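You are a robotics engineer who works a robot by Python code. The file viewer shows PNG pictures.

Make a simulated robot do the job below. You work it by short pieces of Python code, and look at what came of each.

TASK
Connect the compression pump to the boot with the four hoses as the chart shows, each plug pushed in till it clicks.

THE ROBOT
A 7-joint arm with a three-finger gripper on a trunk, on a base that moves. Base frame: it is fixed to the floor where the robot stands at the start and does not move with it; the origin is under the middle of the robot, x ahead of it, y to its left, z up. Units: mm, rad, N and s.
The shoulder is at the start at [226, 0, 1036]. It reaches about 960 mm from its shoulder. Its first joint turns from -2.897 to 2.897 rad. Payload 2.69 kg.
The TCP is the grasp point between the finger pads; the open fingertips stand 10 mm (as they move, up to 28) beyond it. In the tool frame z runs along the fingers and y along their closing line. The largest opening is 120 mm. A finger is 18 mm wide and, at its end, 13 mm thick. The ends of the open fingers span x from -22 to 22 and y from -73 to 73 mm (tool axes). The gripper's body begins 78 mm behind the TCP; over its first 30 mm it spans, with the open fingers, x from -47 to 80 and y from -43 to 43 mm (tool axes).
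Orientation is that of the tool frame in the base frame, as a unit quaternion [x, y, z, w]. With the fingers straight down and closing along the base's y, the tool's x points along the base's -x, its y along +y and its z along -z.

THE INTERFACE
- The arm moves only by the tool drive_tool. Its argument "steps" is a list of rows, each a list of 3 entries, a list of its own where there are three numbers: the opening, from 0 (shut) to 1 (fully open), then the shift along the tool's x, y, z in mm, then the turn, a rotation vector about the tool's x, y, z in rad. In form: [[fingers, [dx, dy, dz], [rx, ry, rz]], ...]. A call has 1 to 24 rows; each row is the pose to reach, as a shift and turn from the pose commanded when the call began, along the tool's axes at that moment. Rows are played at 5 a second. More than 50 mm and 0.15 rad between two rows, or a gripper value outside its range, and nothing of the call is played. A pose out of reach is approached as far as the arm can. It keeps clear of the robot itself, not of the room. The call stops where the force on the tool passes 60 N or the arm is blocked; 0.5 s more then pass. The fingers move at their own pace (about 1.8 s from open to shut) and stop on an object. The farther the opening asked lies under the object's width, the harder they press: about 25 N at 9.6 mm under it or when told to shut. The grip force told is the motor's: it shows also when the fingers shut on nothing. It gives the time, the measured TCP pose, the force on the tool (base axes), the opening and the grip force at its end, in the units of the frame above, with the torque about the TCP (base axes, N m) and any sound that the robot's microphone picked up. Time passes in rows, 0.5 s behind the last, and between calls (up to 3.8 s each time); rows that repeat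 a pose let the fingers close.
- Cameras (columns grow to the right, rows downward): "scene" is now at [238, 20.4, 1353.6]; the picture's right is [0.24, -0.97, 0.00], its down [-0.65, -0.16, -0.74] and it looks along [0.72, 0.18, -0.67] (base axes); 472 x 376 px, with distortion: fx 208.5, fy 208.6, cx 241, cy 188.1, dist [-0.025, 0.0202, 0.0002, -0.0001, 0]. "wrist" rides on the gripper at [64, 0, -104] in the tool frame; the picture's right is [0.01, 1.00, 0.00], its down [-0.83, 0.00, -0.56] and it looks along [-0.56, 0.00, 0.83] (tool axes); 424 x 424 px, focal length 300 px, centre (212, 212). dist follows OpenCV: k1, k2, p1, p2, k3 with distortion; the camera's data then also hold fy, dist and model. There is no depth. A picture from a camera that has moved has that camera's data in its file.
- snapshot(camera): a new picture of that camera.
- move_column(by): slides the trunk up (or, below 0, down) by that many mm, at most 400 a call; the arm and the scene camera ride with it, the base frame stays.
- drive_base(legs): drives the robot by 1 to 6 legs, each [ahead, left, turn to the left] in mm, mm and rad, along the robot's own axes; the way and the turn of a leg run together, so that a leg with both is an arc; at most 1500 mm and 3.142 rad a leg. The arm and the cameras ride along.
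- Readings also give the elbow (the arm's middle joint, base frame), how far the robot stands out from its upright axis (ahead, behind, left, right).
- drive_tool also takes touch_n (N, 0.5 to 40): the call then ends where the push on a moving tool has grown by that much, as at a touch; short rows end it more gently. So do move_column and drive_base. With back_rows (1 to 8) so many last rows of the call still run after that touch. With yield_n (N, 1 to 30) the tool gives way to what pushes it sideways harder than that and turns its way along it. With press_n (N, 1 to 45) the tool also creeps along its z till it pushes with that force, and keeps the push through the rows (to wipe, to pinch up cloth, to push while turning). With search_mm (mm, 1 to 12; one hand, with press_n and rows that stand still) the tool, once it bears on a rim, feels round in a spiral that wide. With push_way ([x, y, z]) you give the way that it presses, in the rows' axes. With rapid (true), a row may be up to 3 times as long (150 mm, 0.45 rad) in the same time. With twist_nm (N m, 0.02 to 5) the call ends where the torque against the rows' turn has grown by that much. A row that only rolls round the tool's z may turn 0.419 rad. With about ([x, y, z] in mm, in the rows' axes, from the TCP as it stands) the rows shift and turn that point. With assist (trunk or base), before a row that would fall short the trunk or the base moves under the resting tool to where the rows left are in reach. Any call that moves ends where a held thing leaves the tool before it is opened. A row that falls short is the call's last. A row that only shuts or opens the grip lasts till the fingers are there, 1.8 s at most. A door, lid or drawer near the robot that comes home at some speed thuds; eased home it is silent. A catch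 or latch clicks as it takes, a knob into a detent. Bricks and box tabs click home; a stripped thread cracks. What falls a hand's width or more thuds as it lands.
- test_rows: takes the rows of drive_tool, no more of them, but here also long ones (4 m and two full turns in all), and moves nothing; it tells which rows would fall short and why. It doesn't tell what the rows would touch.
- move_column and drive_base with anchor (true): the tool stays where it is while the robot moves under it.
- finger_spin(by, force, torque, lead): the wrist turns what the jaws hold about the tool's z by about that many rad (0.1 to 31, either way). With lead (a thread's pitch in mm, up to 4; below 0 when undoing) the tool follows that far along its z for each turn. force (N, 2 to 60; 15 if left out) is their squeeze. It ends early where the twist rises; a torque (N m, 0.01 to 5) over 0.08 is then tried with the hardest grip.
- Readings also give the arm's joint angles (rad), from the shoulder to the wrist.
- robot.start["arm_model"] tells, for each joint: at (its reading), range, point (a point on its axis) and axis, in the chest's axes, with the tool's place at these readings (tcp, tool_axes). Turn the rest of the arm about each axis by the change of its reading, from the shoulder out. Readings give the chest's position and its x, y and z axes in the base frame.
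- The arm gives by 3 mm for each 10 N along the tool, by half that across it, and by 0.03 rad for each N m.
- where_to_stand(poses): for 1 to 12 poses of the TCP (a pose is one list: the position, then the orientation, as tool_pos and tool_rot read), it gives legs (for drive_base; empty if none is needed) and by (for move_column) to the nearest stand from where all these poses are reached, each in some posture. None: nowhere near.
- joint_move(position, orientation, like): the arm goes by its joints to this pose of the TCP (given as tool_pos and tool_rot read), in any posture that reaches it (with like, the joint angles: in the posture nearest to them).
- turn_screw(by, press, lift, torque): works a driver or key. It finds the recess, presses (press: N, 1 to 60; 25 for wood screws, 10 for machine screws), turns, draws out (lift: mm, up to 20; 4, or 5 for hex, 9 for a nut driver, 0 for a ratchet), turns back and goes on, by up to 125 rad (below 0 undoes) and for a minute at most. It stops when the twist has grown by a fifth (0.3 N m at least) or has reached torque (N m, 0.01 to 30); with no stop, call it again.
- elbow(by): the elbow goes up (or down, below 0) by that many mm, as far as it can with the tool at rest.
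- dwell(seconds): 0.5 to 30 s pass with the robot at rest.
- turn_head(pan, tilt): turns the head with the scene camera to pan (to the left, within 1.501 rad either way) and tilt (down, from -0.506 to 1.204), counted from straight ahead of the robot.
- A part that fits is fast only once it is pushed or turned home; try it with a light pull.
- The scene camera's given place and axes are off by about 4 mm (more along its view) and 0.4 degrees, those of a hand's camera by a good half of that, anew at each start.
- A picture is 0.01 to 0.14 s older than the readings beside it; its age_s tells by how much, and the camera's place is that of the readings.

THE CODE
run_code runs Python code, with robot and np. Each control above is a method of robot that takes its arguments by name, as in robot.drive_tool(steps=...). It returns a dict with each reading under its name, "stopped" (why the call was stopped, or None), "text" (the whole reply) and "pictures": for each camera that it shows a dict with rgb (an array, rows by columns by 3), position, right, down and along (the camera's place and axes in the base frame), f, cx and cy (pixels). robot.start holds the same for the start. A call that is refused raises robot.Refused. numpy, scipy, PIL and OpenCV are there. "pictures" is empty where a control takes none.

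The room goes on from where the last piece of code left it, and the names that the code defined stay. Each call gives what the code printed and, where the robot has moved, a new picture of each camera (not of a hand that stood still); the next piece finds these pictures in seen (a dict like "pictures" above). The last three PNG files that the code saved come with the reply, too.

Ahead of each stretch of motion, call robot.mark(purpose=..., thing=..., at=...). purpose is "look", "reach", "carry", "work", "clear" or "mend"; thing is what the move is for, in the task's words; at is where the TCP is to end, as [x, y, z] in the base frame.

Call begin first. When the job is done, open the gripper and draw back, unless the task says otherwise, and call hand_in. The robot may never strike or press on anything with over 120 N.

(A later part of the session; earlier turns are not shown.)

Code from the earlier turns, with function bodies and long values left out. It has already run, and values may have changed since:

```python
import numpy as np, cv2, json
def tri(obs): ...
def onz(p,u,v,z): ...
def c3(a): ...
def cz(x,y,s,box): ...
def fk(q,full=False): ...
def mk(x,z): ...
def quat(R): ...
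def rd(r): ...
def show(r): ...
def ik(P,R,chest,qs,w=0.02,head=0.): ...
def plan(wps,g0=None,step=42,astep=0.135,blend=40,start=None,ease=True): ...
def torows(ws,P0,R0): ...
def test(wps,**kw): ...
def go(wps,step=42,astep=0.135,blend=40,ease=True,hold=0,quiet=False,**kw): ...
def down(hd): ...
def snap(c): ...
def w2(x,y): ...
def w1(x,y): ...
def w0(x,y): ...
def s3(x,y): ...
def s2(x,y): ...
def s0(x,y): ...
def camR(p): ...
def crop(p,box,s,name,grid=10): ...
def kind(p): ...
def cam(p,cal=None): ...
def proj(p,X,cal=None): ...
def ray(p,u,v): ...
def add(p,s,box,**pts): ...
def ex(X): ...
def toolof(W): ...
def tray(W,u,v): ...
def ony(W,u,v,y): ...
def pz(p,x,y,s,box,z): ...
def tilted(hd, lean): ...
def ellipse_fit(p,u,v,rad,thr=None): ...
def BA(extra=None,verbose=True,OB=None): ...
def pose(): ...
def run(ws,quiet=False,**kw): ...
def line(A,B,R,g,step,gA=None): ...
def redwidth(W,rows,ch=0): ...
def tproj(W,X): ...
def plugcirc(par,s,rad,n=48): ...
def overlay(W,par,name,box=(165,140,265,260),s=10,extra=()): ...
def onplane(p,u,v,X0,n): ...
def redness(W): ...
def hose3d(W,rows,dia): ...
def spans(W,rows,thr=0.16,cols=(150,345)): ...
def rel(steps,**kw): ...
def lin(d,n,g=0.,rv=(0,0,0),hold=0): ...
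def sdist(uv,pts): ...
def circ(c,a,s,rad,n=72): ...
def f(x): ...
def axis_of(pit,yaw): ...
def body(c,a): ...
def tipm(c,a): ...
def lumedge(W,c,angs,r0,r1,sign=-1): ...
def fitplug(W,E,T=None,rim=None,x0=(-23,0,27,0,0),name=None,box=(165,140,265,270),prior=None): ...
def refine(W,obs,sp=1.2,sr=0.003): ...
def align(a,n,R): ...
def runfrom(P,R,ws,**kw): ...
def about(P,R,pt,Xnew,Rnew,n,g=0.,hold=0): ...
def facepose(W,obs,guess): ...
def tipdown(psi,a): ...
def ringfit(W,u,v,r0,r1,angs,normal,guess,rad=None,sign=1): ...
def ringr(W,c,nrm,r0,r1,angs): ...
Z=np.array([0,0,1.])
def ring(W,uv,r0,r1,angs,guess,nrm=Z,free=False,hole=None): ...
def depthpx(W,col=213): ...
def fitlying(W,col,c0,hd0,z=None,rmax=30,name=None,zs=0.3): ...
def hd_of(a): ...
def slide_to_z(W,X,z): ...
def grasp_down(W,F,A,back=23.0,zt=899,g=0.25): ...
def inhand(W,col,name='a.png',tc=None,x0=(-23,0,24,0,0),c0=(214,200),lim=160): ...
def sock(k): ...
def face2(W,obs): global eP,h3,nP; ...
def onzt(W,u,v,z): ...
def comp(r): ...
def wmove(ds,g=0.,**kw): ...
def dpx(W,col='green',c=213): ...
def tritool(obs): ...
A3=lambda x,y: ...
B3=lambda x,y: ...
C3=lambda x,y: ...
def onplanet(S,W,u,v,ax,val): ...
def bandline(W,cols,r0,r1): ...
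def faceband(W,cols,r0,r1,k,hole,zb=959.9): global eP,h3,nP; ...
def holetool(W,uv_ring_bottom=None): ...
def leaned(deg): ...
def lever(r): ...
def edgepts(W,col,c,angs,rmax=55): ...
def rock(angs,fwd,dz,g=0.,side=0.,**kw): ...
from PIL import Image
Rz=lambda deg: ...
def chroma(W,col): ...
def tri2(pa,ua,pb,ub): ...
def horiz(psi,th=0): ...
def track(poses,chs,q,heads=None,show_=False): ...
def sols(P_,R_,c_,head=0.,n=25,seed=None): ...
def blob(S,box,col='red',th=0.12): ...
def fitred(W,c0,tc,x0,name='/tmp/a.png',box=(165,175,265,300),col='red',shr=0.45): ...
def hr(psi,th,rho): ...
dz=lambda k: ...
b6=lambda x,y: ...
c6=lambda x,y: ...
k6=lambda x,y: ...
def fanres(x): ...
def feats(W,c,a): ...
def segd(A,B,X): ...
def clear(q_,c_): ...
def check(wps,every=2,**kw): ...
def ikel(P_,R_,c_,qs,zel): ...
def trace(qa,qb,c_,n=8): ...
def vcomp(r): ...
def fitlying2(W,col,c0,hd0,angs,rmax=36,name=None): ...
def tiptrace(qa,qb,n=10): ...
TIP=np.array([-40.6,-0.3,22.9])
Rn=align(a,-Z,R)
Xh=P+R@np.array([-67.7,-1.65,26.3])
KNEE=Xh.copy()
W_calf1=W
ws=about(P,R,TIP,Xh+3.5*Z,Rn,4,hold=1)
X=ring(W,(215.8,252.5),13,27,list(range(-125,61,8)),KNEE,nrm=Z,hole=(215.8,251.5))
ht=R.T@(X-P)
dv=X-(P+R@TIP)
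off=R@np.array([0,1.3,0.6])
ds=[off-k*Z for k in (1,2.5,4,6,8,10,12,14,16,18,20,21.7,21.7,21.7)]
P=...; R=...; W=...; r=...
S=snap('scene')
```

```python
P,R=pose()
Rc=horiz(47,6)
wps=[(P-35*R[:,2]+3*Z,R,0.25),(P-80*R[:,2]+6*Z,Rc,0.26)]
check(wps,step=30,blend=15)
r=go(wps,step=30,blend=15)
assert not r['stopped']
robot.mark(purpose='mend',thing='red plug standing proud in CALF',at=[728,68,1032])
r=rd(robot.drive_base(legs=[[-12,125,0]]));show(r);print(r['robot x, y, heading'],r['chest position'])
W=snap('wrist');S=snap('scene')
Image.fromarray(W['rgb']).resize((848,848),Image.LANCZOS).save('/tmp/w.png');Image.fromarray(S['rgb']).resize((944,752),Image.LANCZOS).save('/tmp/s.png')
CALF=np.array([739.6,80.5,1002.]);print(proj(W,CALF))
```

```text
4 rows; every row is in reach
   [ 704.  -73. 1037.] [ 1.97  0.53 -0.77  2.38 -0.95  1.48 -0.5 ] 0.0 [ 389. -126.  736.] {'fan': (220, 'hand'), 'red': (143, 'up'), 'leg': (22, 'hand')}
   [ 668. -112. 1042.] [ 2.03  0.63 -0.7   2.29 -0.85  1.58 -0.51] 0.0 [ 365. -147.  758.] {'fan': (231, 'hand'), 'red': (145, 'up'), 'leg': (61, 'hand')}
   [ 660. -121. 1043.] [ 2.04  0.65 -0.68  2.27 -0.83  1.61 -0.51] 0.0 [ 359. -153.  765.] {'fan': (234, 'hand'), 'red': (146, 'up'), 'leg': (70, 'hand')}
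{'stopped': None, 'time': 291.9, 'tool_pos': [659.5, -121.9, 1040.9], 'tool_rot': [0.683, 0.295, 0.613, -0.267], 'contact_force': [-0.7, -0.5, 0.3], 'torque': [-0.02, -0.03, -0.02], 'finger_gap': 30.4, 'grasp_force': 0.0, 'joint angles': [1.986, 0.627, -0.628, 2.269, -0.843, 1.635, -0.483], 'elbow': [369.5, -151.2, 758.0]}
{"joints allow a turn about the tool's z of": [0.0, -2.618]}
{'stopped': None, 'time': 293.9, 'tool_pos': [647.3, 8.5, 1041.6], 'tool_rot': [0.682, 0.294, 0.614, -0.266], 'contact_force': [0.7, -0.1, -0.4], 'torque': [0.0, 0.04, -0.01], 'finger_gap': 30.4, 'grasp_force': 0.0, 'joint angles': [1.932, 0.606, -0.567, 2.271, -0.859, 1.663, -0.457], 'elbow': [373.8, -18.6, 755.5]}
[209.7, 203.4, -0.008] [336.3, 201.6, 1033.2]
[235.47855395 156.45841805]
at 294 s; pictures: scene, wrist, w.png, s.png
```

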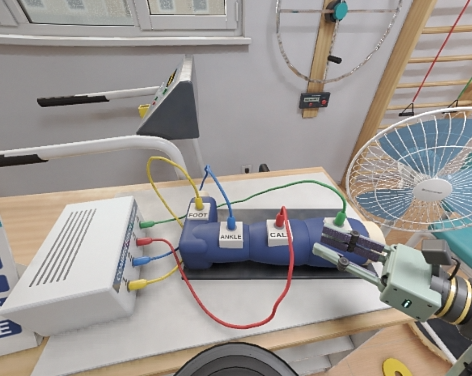

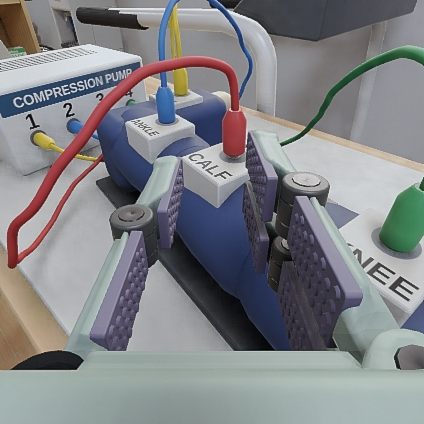

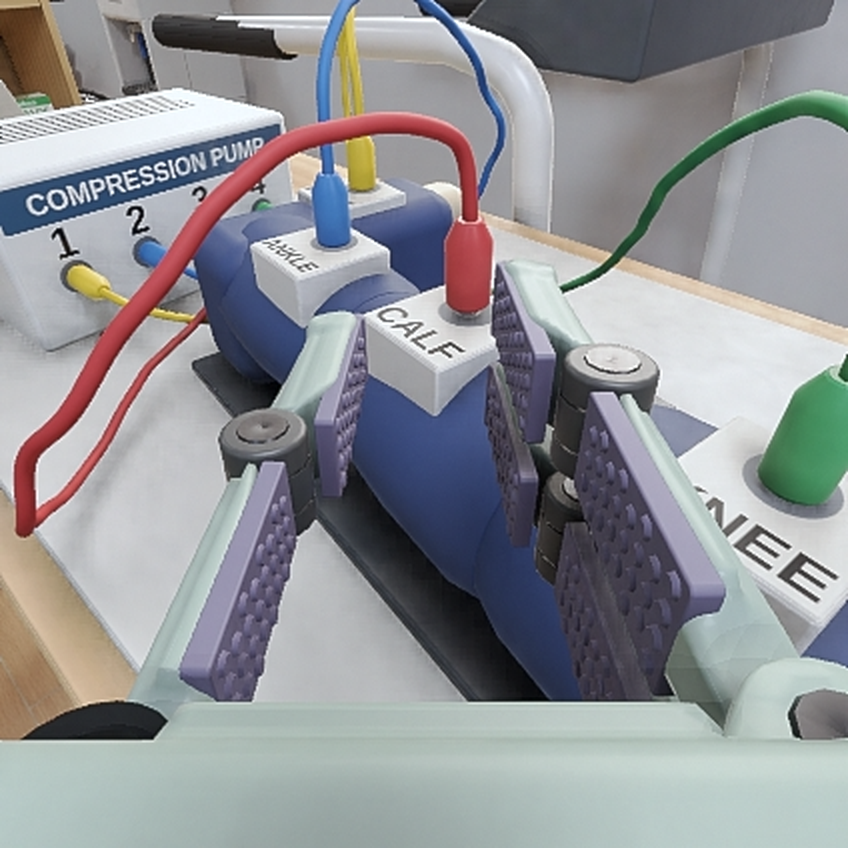

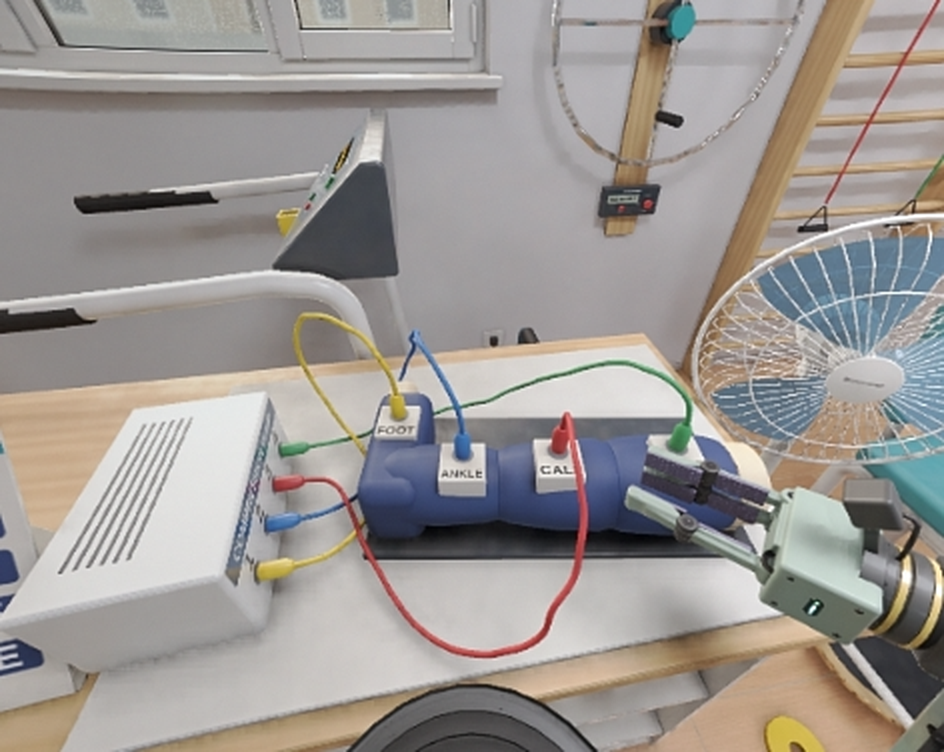

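```python
W=snap('wrist');crop(W,(205,95,265,175),11,'/tmp/b.png')
Xc,e=tri2(W_calf1,(123.5,196.3),W,(233.7,157.6));print(Xc,e,onz(W,233.7,157.6,1002))
Xr,e=tri2(W_calf1,(114,157.3),W,(235,109.3));print('rear',Xr,e)
CALF=onz(W,233.7,157.6,1002.)
P,R=toolof(W)
Pg=CALF+4.5*Z-Rc@np.array([-27,0,17.]);print(Pg)
wps=[(Pg-45*Rc[:,2]+1*Z,Rc,0.27),(Pg,Rc,0.26)]
ws=plan(wps,start=(P,R),step=20,blend=15);print(robot.test_rows(steps=torows(ws,P,R))['text'])
```

```text
[741.2  83.8 999.2] 0.4 [ 737.2   80.2 1002. ]
rear [ 739.    83.  1039.1] 0.4
[ 727.59432337   69.89917294 1035.12907505]
every row is in reach
at 294 s; pictures: scene, wrist, b.png
```

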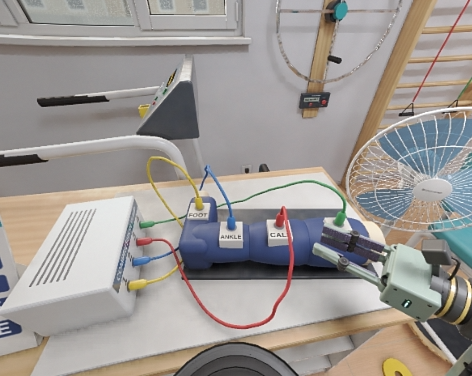

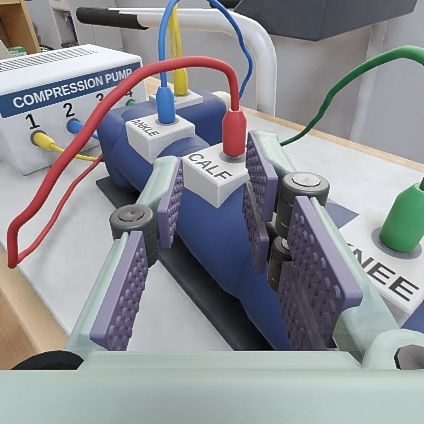

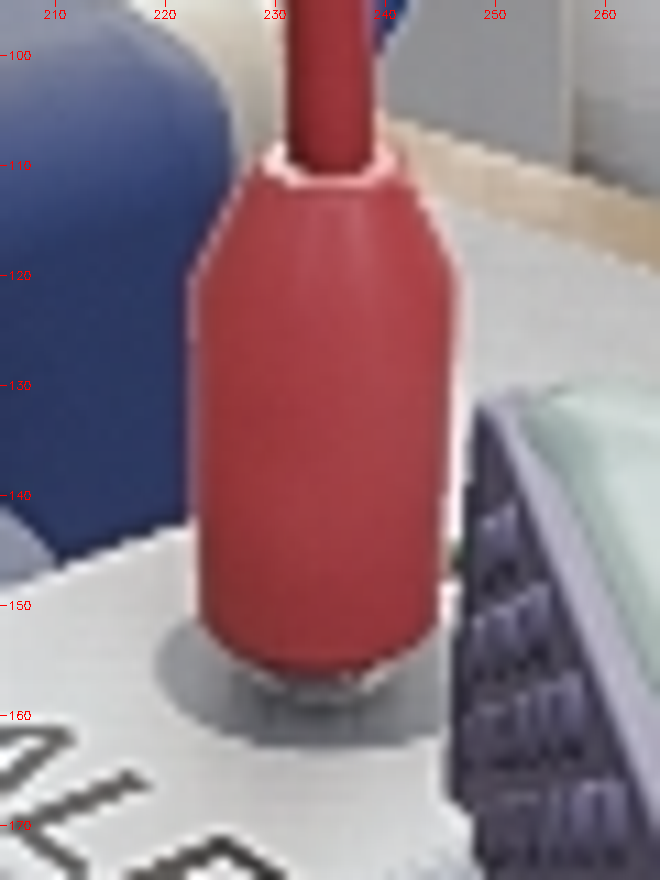

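```python
CALF=np.array([739.2,82.7,1001.4])
Pg=CALF+4.4*Z-Rc@np.array([-27,0,17.]);print(Pg)
wps=[(Pg-45*Rc[:,2]+1*Z,Rc,0.27),(Pg,Rc,0.27)]
ws=plan(wps,start=(P,R),step=20,blend=15)
robot.mark(purpose='mend',thing='red plug standing proud in CALF',at=Pg.round().tolist())
r=runfrom(P,R,ws+[ws[-1]])
W=snap('wrist');crop(W,(160,150,270,280),7.5,'/tmp/a.png')
```

```text
[ 729.59432337   72.39917294 1034.42907505]
{'stopped': None, 'time': 295.7, 'tool_pos': [730.0, 71.7, 1033.7], 'tool_rot': [0.683, 0.296, 0.612, -0.268], 'contact_force': [0.0, 1.2, -0.2], 'torque': [0.01, -0.03, 0.01], 'finger_gap': 32.3, 'grasp_force': 0.1, 'joint angles': [1.772, 0.567, -0.686, 2.395, -1.098, 1.489, -0.401], 'elbow': [410.5, -15.8, 745.3]}
{"joints allow a turn about the tool's z of": [2.618, -2.618]}
at 296 s; pictures: scene, wrist, a.png
```

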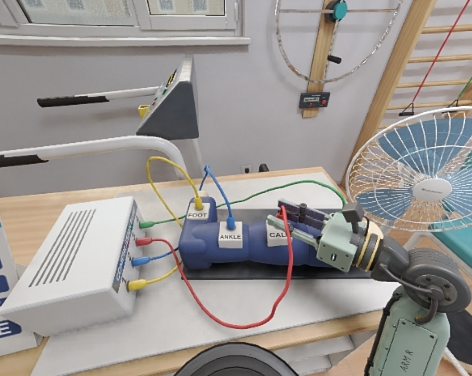

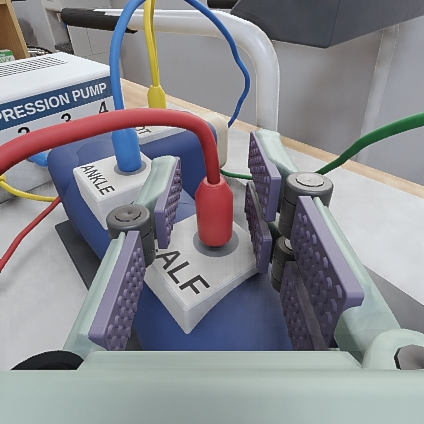

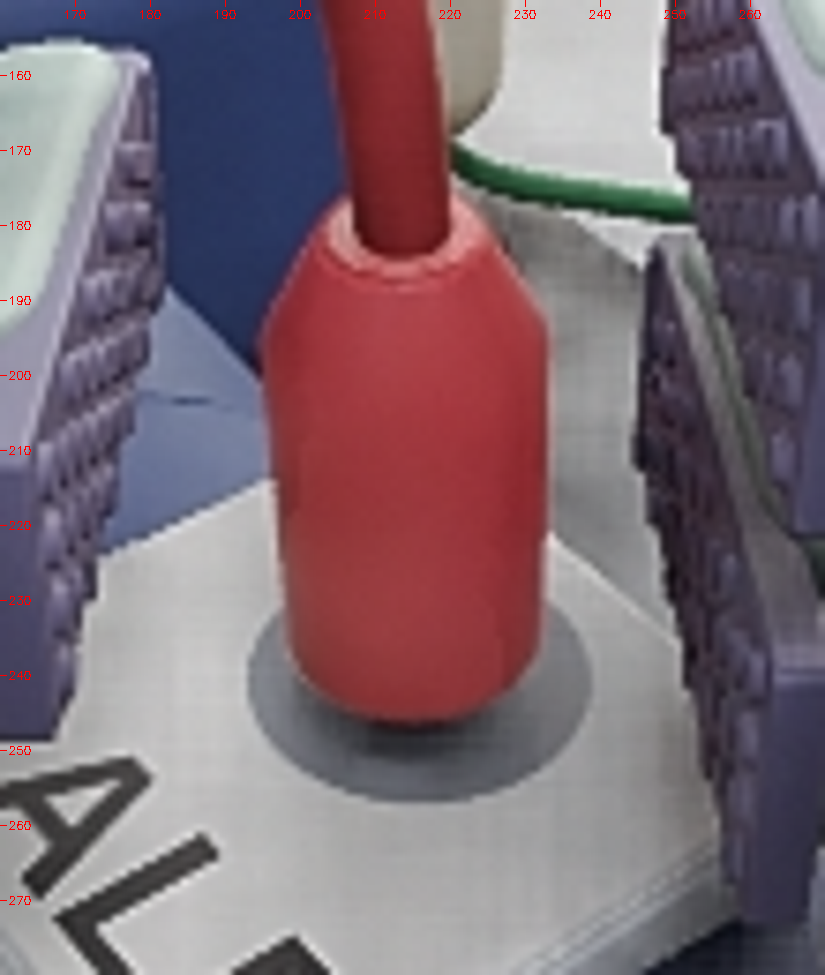

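```python
r=rel([[0.2,[-1,0.3,0],[0,0,0]]]+[[0,[-1,0.3,0],[0,0,0]]]*3);print(vcomp(r))
robot.mark(purpose='work',thing='red plug into the CALF socket',at=[730,72,1028])
r=wmove([-k*Z for k in (1.5,3,4.5,6,7.2,8.2,8.2,8.2)],touch_n=24);print(vcomp(r))
W=snap('wrist');crop(W,(180,195,250,275),11,'/tmp/a.png')
```

```text
{'stopped': None, 'time': 296.9, 'tool_pos': [730.1, 71.7, 1033.0], 'tool_rot': [0.682, 0.296, 0.613, -0.266], 'contact_force': [1.7, -0.8, -0.1], 'torque': [-0.12, -0.11, -0.03], 'finger_gap': 17.4, 'grasp_force': 24.9, 'joint angles': [1.772, 0.562, -0.686, 2.395, -1.103, 1.491, -0.408], 'elbow': [409.8, -13.1, 744.4]}
{'mean force': [2.13, -1.31, 0.19], "joints allow a turn about the tool's z of": [2.618, -2.618]}
F [ 2.1 -1.3  0.2] heard None
None [729.8, 73.2, 1029.4] 17.4 [0.07, -0.3, -0.06] axial -1.6 side 5.6 up 17.2 heard None
F [ 5.8 -0.8 17.2] heard None
at 299 s; pictures: scene, wrist, a.png
```

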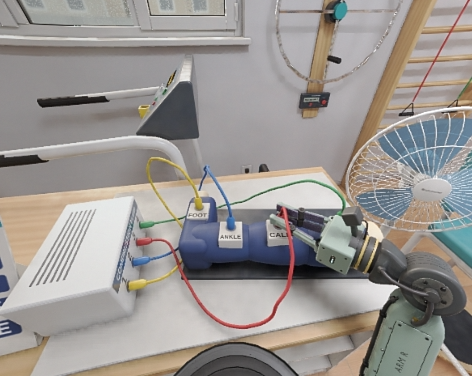

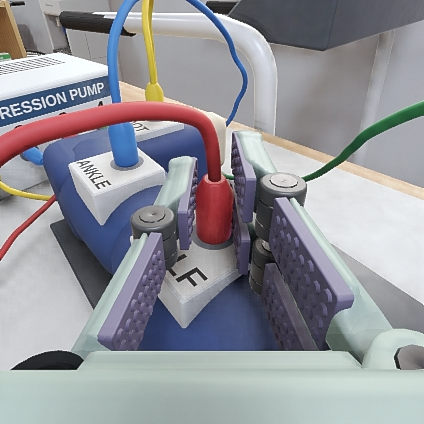

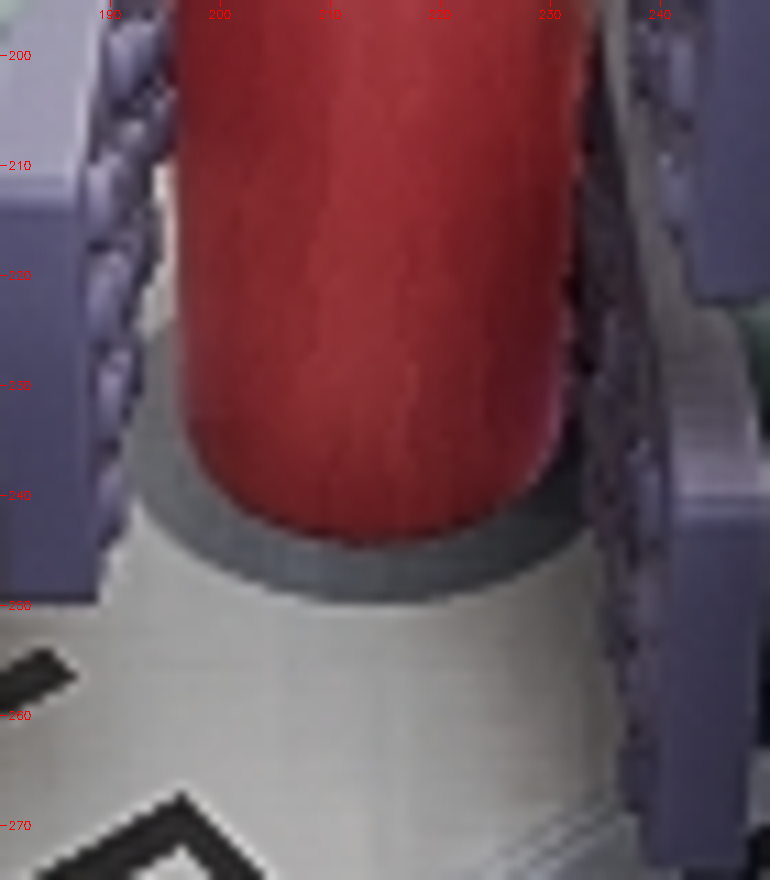

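```python
robot.mark(purpose='work',thing='red plug in CALF: light pull to check',at=[730,72,1030])
ex=np.array([1.,0,0])
r=wmove([2*Z+0.3*ex,4*Z+0.5*ex,5.6*Z+0.6*ex,5.6*Z+0.6*ex,5.6*Z+0.6*ex]);print(vcomp(r))
W=snap('wrist');crop(W,(180,195,250,275),11,'/tmp/a.png')
```

```text
None [731.1, 73.4, 1028.3] 17.4 [-0.02, 0.04, -0.01] axial 2.1 side 0.0 up -0.1 heard None
F [-0.3  2.1 -0.2] heard None
at 300 s; pictures: scene, wrist, a.png
```

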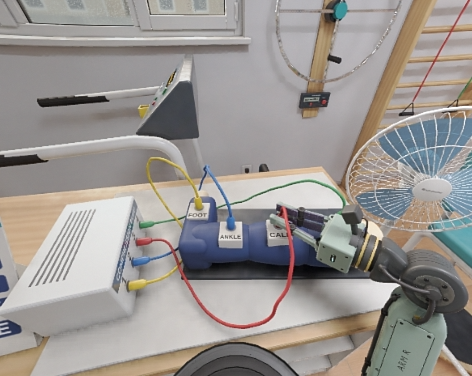

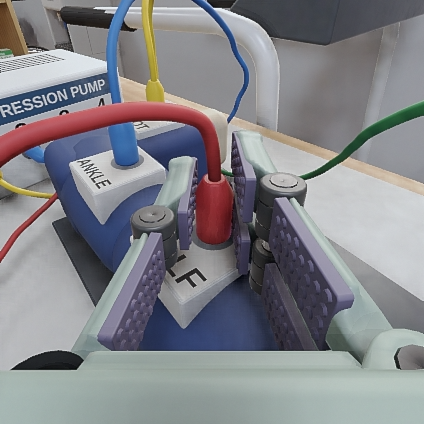

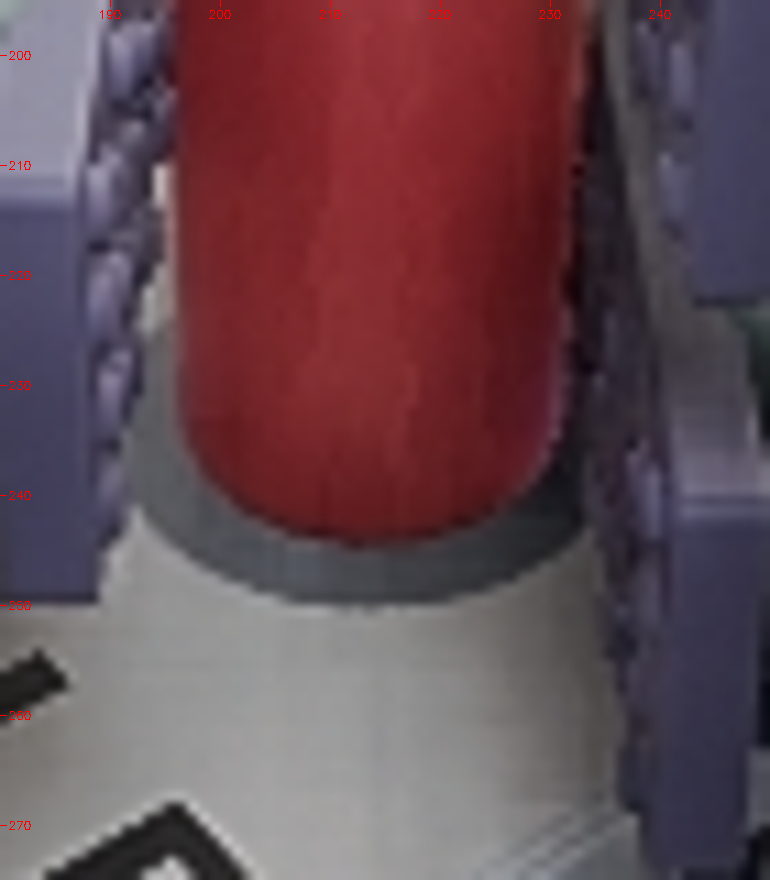

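```python
ey=np.array([0,1.,0])
r=wmove([1.3*Z+0.3*ey,2.7*Z+0.6*ey,2.7*Z+0.6*ey,2.7*Z+0.6*ey]);print(vcomp(r))
W=snap('wrist');crop(W,(180,195,250,275),11,'/tmp/a.png')
```

```text
None [731.3, 73.4, 1028.5] 17.4 [-0.11, 0.13, 0.02] axial 0.9 side -1.7 up -4.0 heard None
F [-1.8  0.7 -4. ] heard None
at 301 s; pictures: scene, wrist, a.png
```

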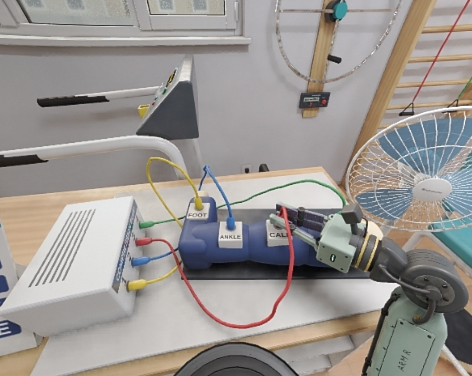

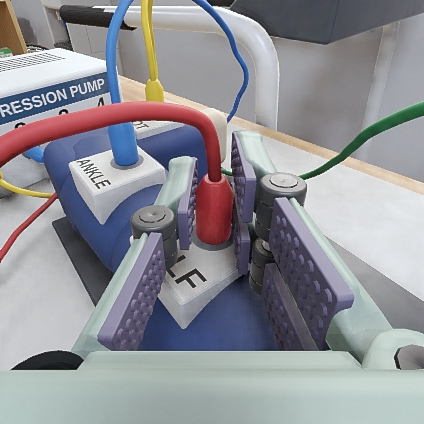

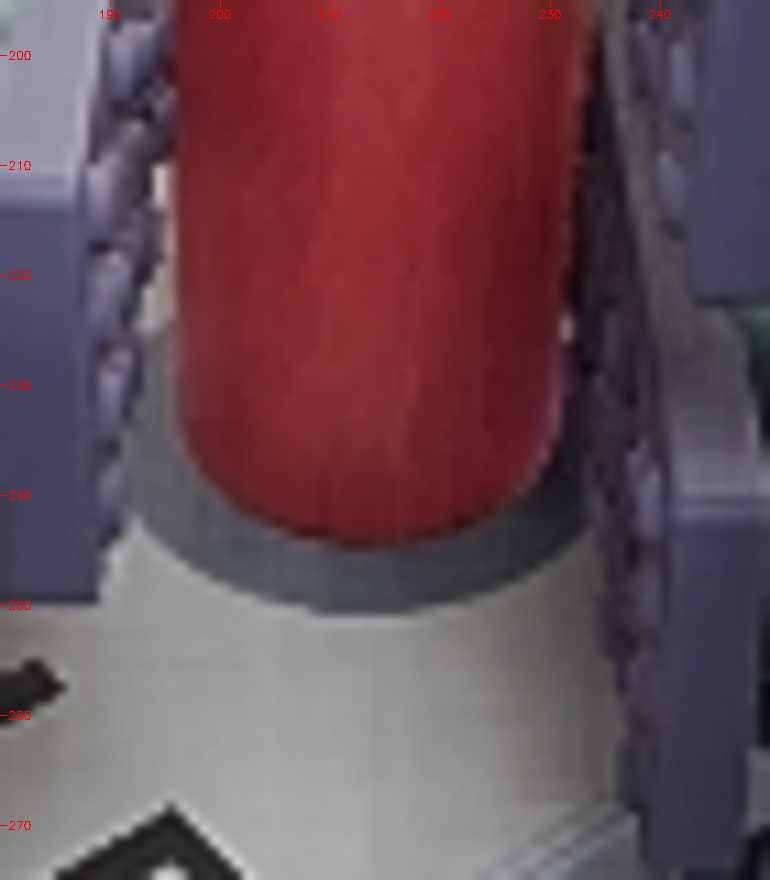

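```python
r=wmove([1.2*Z,2.4*Z,2.4*Z,2.4*Z]);print(vcomp(r))
W=snap('wrist');crop(W,(180,195,250,275),11,'/tmp/a.png')
```

```text
None [731.3, 71.8, 1032.2] 17.4 [-0.13, 0.16, 0.01] axial 0.3 side -1.8 up -3.8 heard None
F [-1.8  0.1 -3.8] heard None
at 302 s; pictures: scene, wrist, a.png
```

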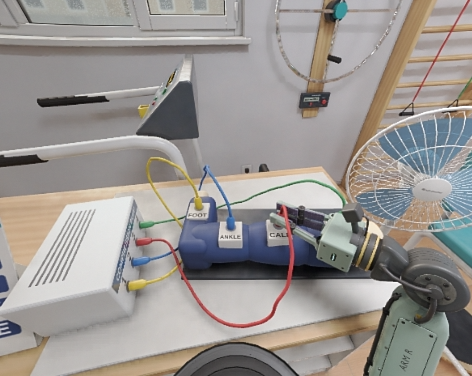

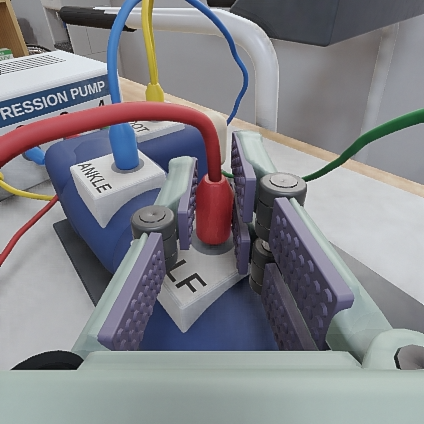

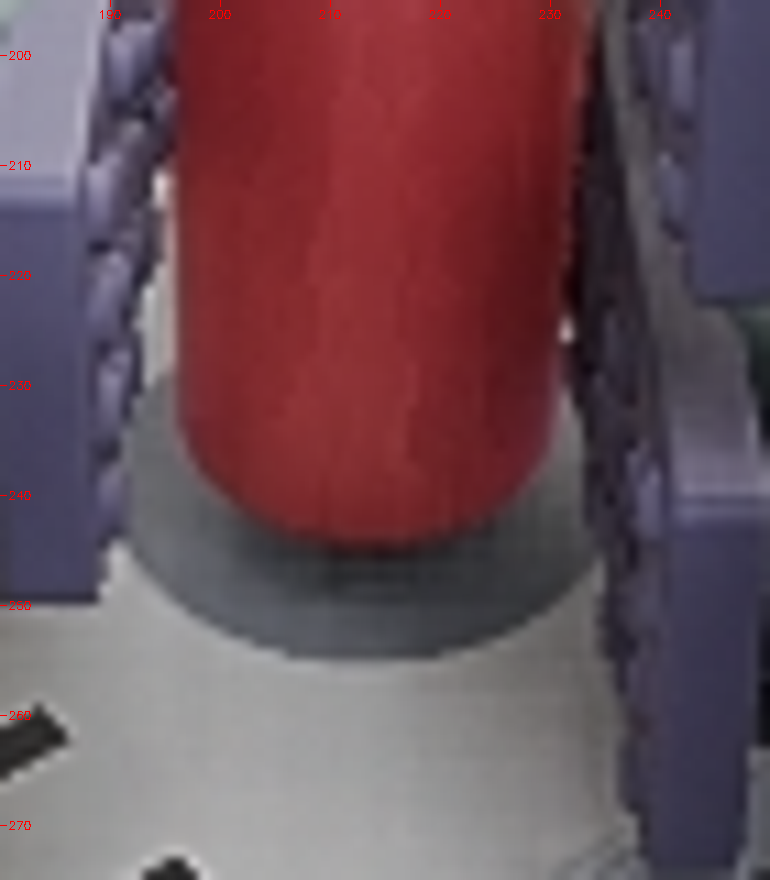

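```python
robot.mark(purpose='mend',thing='red plug: lift clear of CALF to latch it anew',at=[731,72,1050])
r=wmove([k*Z-0.4*ex for k in (3,7,11,15,17,17)]);print(vcomp(r))
W=snap('wrist');crop(W,(180,215,250,295),11,'/tmp/a.png')
```

```text
None [731.0, 71.8, 1051.7] 17.4 [-0.02, -0.03, -0.02] axial 0.1 side -0.6 up -0.5 heard pop
F [-0.6  0.  -0.5] heard pop
at 303 s; pictures: scene, wrist, a.png
```

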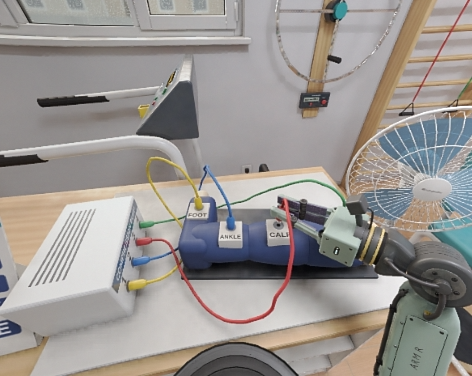

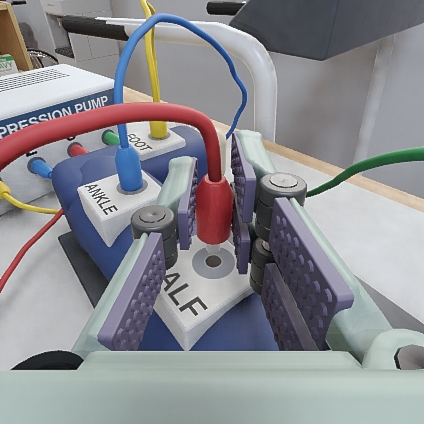

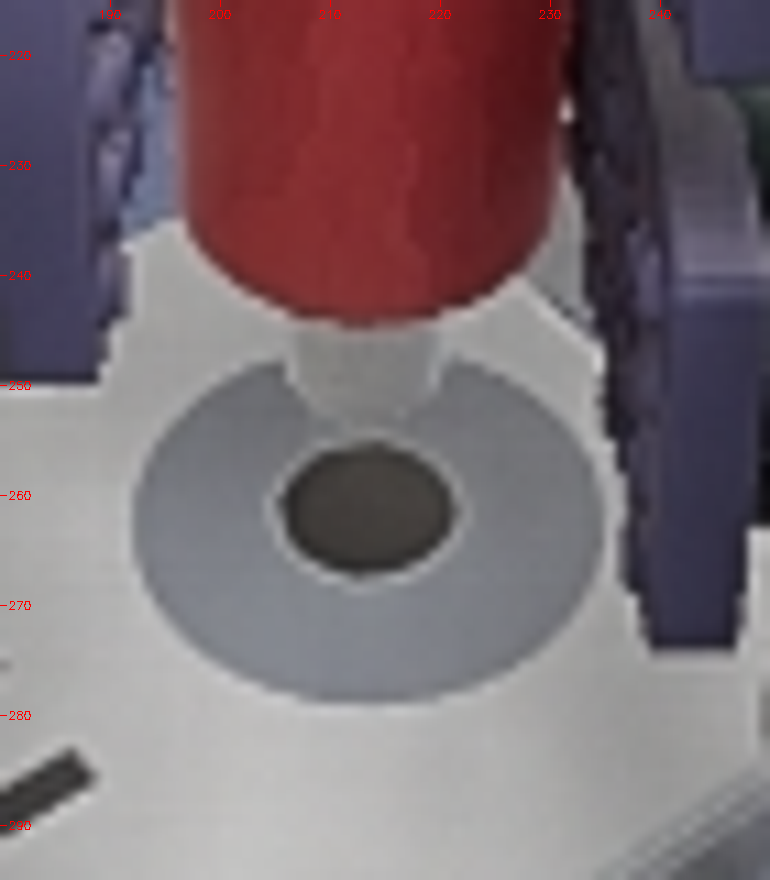

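```python
robot.mark(purpose='work',thing='red plug into the CALF socket',at=[731,72,1028])
r=wmove([-k*Z for k in (3,6,8,10,12,14,16,18,20,22,24,25.5,25.5,25.5)],touch_n=20);print(vcomp(r))
W=snap('wrist');crop(W,(180,195,250,275),11,'/tmp/a.png')
```

```text
None [728.7, 71.2, 1030.0] 17.2 [0.05, -0.2, -0.03] axial -1.8 side 2.4 up 14.9 heard snap
F [ 2.6 -1.5 14.9] heard snap
at 306 s; pictures: scene, wrist, a.png
```

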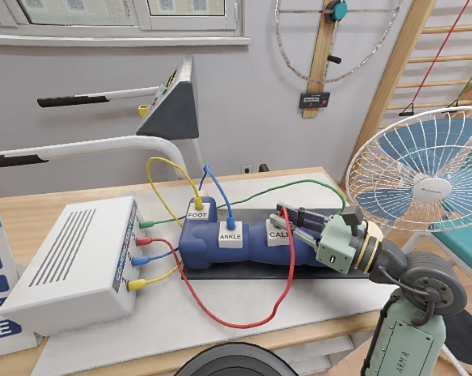

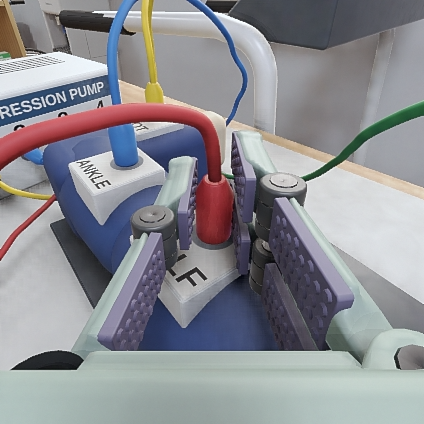

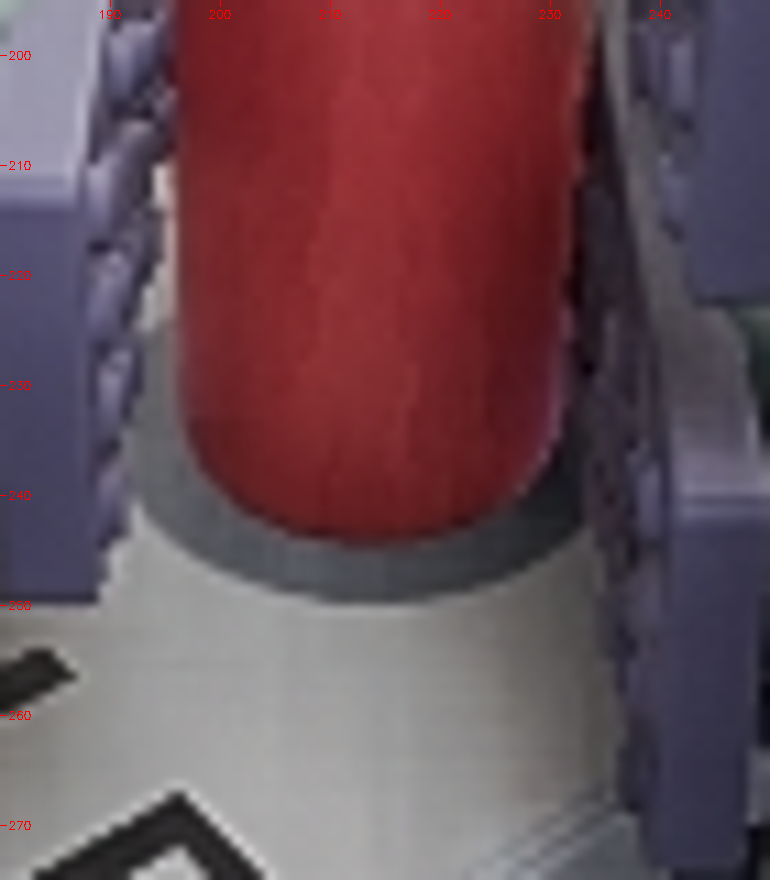

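```python
robot.mark(purpose='work',thing='red plug in CALF: light pull to check',at=[730,72,1030])
r=wmove([2*Z,4*Z,5.3*Z,5.3*Z,5.3*Z]);print(vcomp(r))
Fz=r['mean force'][2];k=max(0.0,(Fz+6.3)*5.3/(14.9-Fz))
if k>0.3:
    r=wmove([k*Z]*4);print(k,vcomp(r))
W=snap('wrist');crop(W,(180,195,250,275),11,'/tmp/a.png')
```

```text
None [730.8, 70.9, 1030.1] 17.2 [-0.13, 0.1, 0.02] axial -1.2 side -0.3 up -6.2 heard None
F [-0.1 -1.2 -6.2] heard None
at 307 s; pictures: scene, wrist, a.png
```

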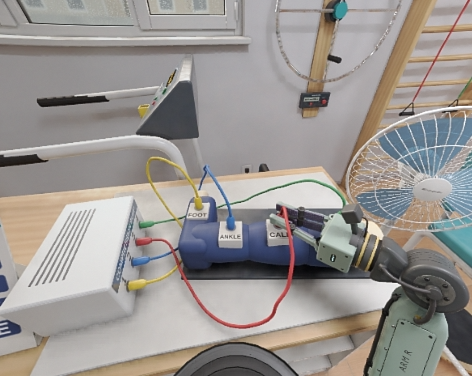

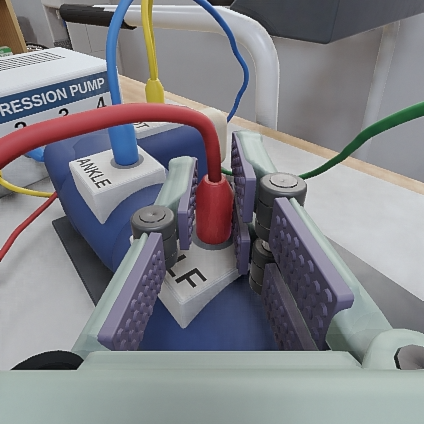

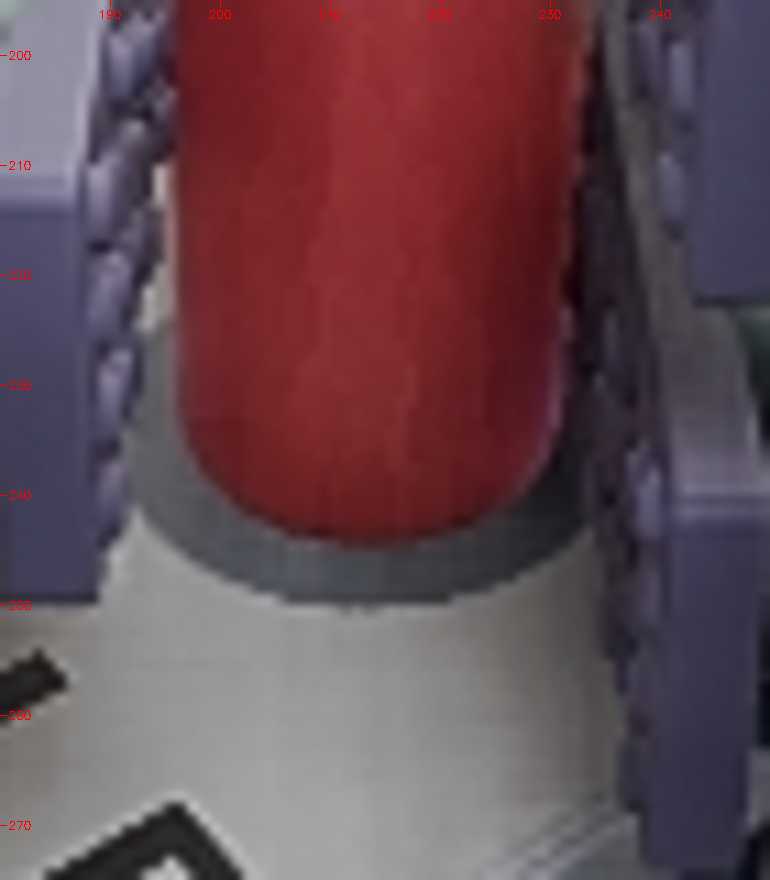

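```python
r=wmove([-1.5*Z,-3*Z,-3*Z]);print(vcomp(r))
P,R=pose();robot.mark(purpose='clear',thing='red plug in CALF',at=(P-80*R[:,2]+10*Z).round().tolist())
r=rel([[0.,(R.T@(1.4*Z)).round(2).tolist(),[0,0,0]],[0.26,(R.T@(2.4*Z)).round(2).tolist(),[0,0,0]]])
W=snap('wrist');crop(W,(180,195,250,275),9,'/tmp/a.png')
S=snap('scene');S_203=S;crop(S,(120,145,260,300),6.5,'/tmp/b.png')
crop(W_calf1,(0,20,240,200),4.2,'/tmp/c.png')
```

```text
None [730.4, 70.7, 1030.0] 17.2 [-0.01, -0.01, -0.04] axial 0.3 side 0.2 up 2.8 heard None
F [0.2 0.3 2.8] heard None
{'stopped': None, 'time': 308.8, 'tool_pos': [729.4, 72.5, 1030.2], 'tool_rot': [0.68, 0.296, 0.615, -0.268], 'contact_force': [-0.4, -1.8, -0.6], 'torque': [-0.02, 0.02, 0.01], 'finger_gap': 31.1, 'grasp_force': 0.1, 'joint angles': [1.782, 0.552, -0.695, 2.395, -1.101, 1.492, -0.419], 'elbow': [411.6, -11.5, 738.6]}
{"joints allow a turn about the tool's z of": [2.618, -2.618]}
at 309 s; pictures: scene, wrist, a.png, b.png, c.png
```

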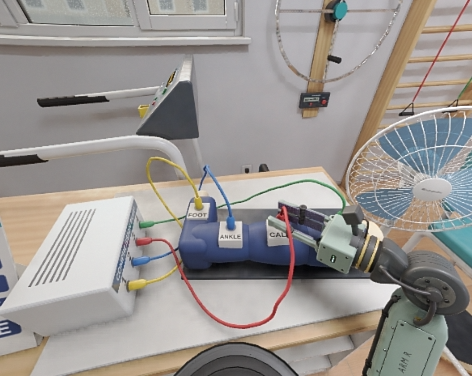

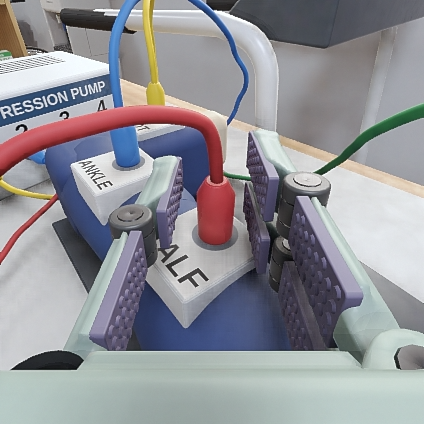

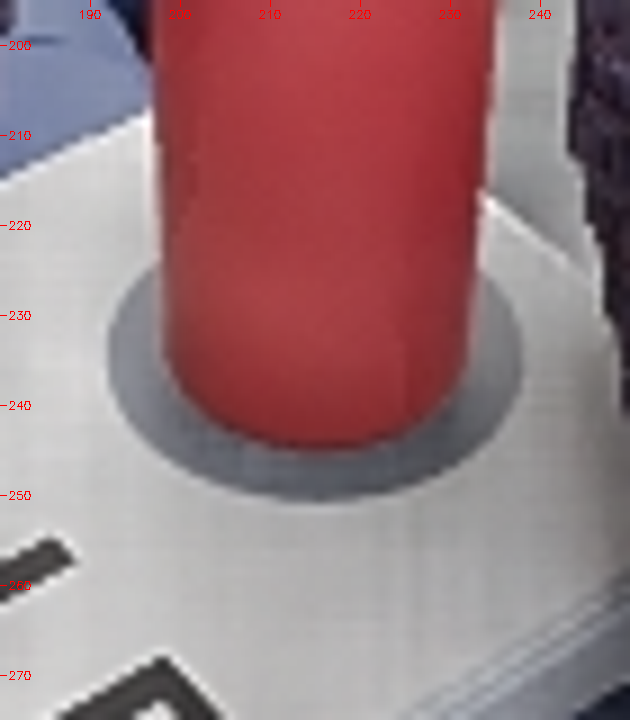

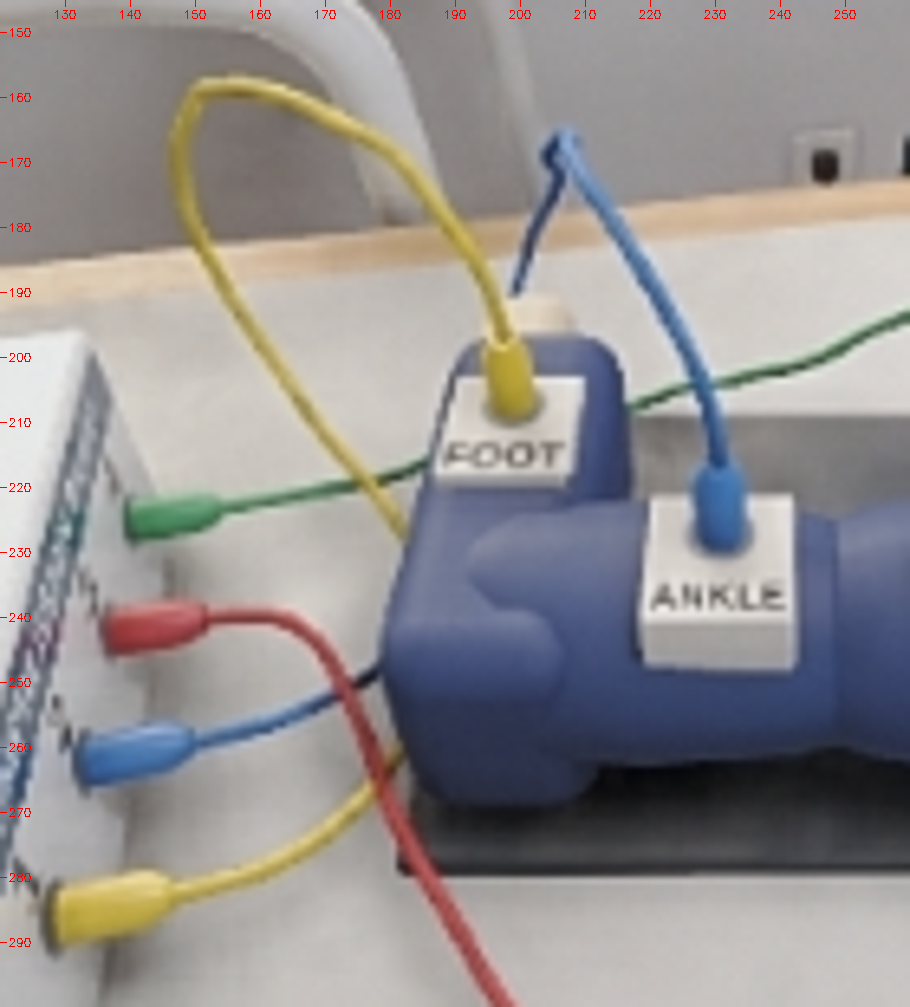

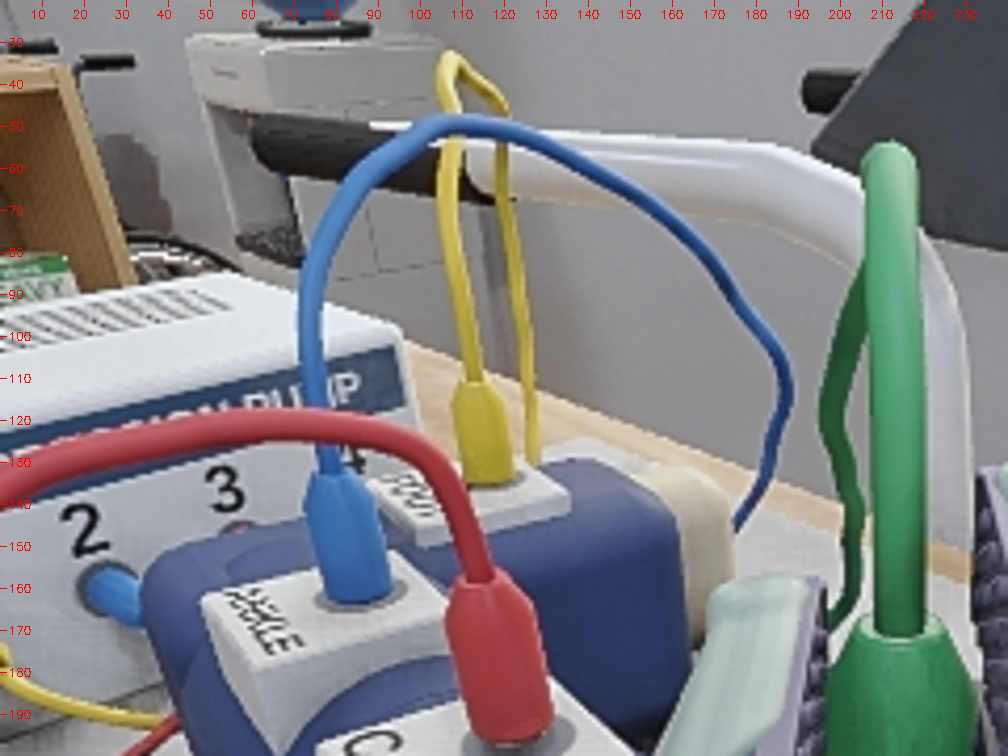

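```python
def dens(p,n=12):
    p=np.array(p,float);return np.vstack([p[i]+(p[i+1]-p[i])*t for i in range(len(p)-1) for t in np.arange(n)/n]+[p[-1]])
def match(pa,la,pb,lb):
    out=[];lb=dens(lb)
    for ua in la:
        c_=[tri2(pa,ua,pb,tuple(ub)) for ub in lb];k=int(np.argmin([x[1] for x in c_]));out.append(np.r_[c_[k][0],c_[k][1]])
    return np.array(out)
sb=lambda x,y:(120+x/6.5,145+y/6.5);wc=lambda x,y:(x/4.2,20+y/4.2)
up_=match(S_203,[sb(*p) for p in ((505,335),(470,250),(400,160),(320,112))],W_calf1,[wc(*p) for p in ((473,380),(460,290),(446,220),(455,130),(445,75),(452,58))])
dn_=match(S_203,[sb(*p) for p in ((230,84),(190,110),(180,180),(215,275),(280,375),(340,455))],W_calf1,[wc(*p) for p in ((452,58),(470,75),(503,105),(503,200),(515,270),(528,350),(533,460),(535,520))])
bl_=match(S_203,[sb(*p) for p in ((720,455),(695,365),(640,265),(590,185))],W_calf1,[wc(*p) for p in ((328,470),(308,360),(315,260),(360,175),(430,130),(480,122))])
bl2=match(S_203,[sb(*p) for p in ((560,180),(535,230),(517,285))],W_calf1,[wc(*p) for p in ((520,135),(620,180),(700,250),(770,345),(786,400),(770,475),(737,528))])
print(up_,dn_,bl_,bl2,sep='\n')
```

```text
[[ 826.5  257.4 1021.5    0.3]
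 [ 830.9  264.9 1058.1    0.2]
 [ 847.8  286.1 1085.8    0.8]
 [ 861.9  312.8 1098.5    0.4]]
[[ 903.4  354.9 1087.4    0.2]
 [ 912.2  376.  1071.4    0.3]
 [ 915.8  390.1 1037.4    0.8]
 [ 916.2  389.5  987.6    1.2]
 [ 900.7  370.8  940.2    0.8]
 [ 877.2  344.2  925.2   18.3]]
[[ 749.1  183.2 1032.7    0.5]
 [ 756.5  189.4 1065.3    0.8]
 [ 778.8  204.2 1089.2    0.7]
 [ 809.   219.  1098.9    0.3]]
[[ 940.5  241.9 1007.8    0.5]
 [ 951.4  257.4  972.6    1.1]
 [ 946.2  268.7  945.6    0. ]]
at 309 s; pictures: none, as the robot has not moved
```

```python
P,R=pose()
wps=[(P-65*R[:,2]+4*Z,R,0.26),(np.array([625,-10,1065.]),hr(40,35,25),0.26),(np.array([590,20,1055.]),hr(25,72,55),0.25),(np.array([578,40,1040.]),down(-50),0.25)]
check(wps,blend=25,step=36,astep=0.14,every=3)
```

```text
19 rows; every row is in reach
   [ 716.   59. 1033.] [ 1.81  0.56 -0.66  2.37 -1.05  1.52 -0.43] 0.0 [405. -15. 743.] {'fan': (284, 'hand'), 'red': (50, 'hand'), 'leg': (15, 'hand')}
   [ 665.   13. 1049.] [ 1.94  0.75 -0.59  2.31 -0.93  1.63 -0.23] 0.0 [359. -56. 789.] {'fan': (304, 'hand'), 'red': (111, 'hand'), 'leg': (76, 'hand')}
   [ 631.   -7. 1063.] [ 2.03  1.02 -0.59  2.26 -0.88  1.73  0.07] 0.0 [310. -97. 869.] {'fan': (327, 'hand'), 'red': (145, 'hand'), 'leg': (123, 'hand')}
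   [ 613.    0. 1062.] [ 2.13  1.23 -0.62  2.32 -0.88  1.75  0.39] 0.0 [ 269. -107.  939.] {'fan': (351, 'hand'), 'red': (142, 'hand'), 'leg': (142, 'hand')}
   [ 599.   12. 1058.] [ 2.2   1.46 -0.66  2.36 -0.85  1.77  0.72] 0.0 [ 243. -105. 1021.] {'fan': (369, 'hand'), 'red': (130, 'hand'), 'leg': (149, 'hand')}
   [ 586.   26. 1050.] [ 2.24  1.71 -0.71  2.39 -0.79  1.78  1.03] 0.0 [ 236.  -92. 1109.] {'fan': (378, 'hand'), 'red': (113, 'hand'), 'leg': (149, 'hand')}
   [ 578.   40. 1040.] [ 2.25  1.92 -0.77  2.41 -0.73  1.77  1.27] 0.0 [ 248.  -73. 1179.] {'fan': (382, 'hand'), 'red': (93, 'hand'), 'leg': (141, 'hand')}
   [ 578.   40. 1040.] [ 2.25  1.92 -0.77  2.41 -0.73  1.77  1.27] 0.0 [ 248.  -73. 1179.] {'fan': (382, 'hand'), 'red': (93, 'hand'), 'leg': (141, 'hand')}
at 309 s; pictures: scene, wrist
```

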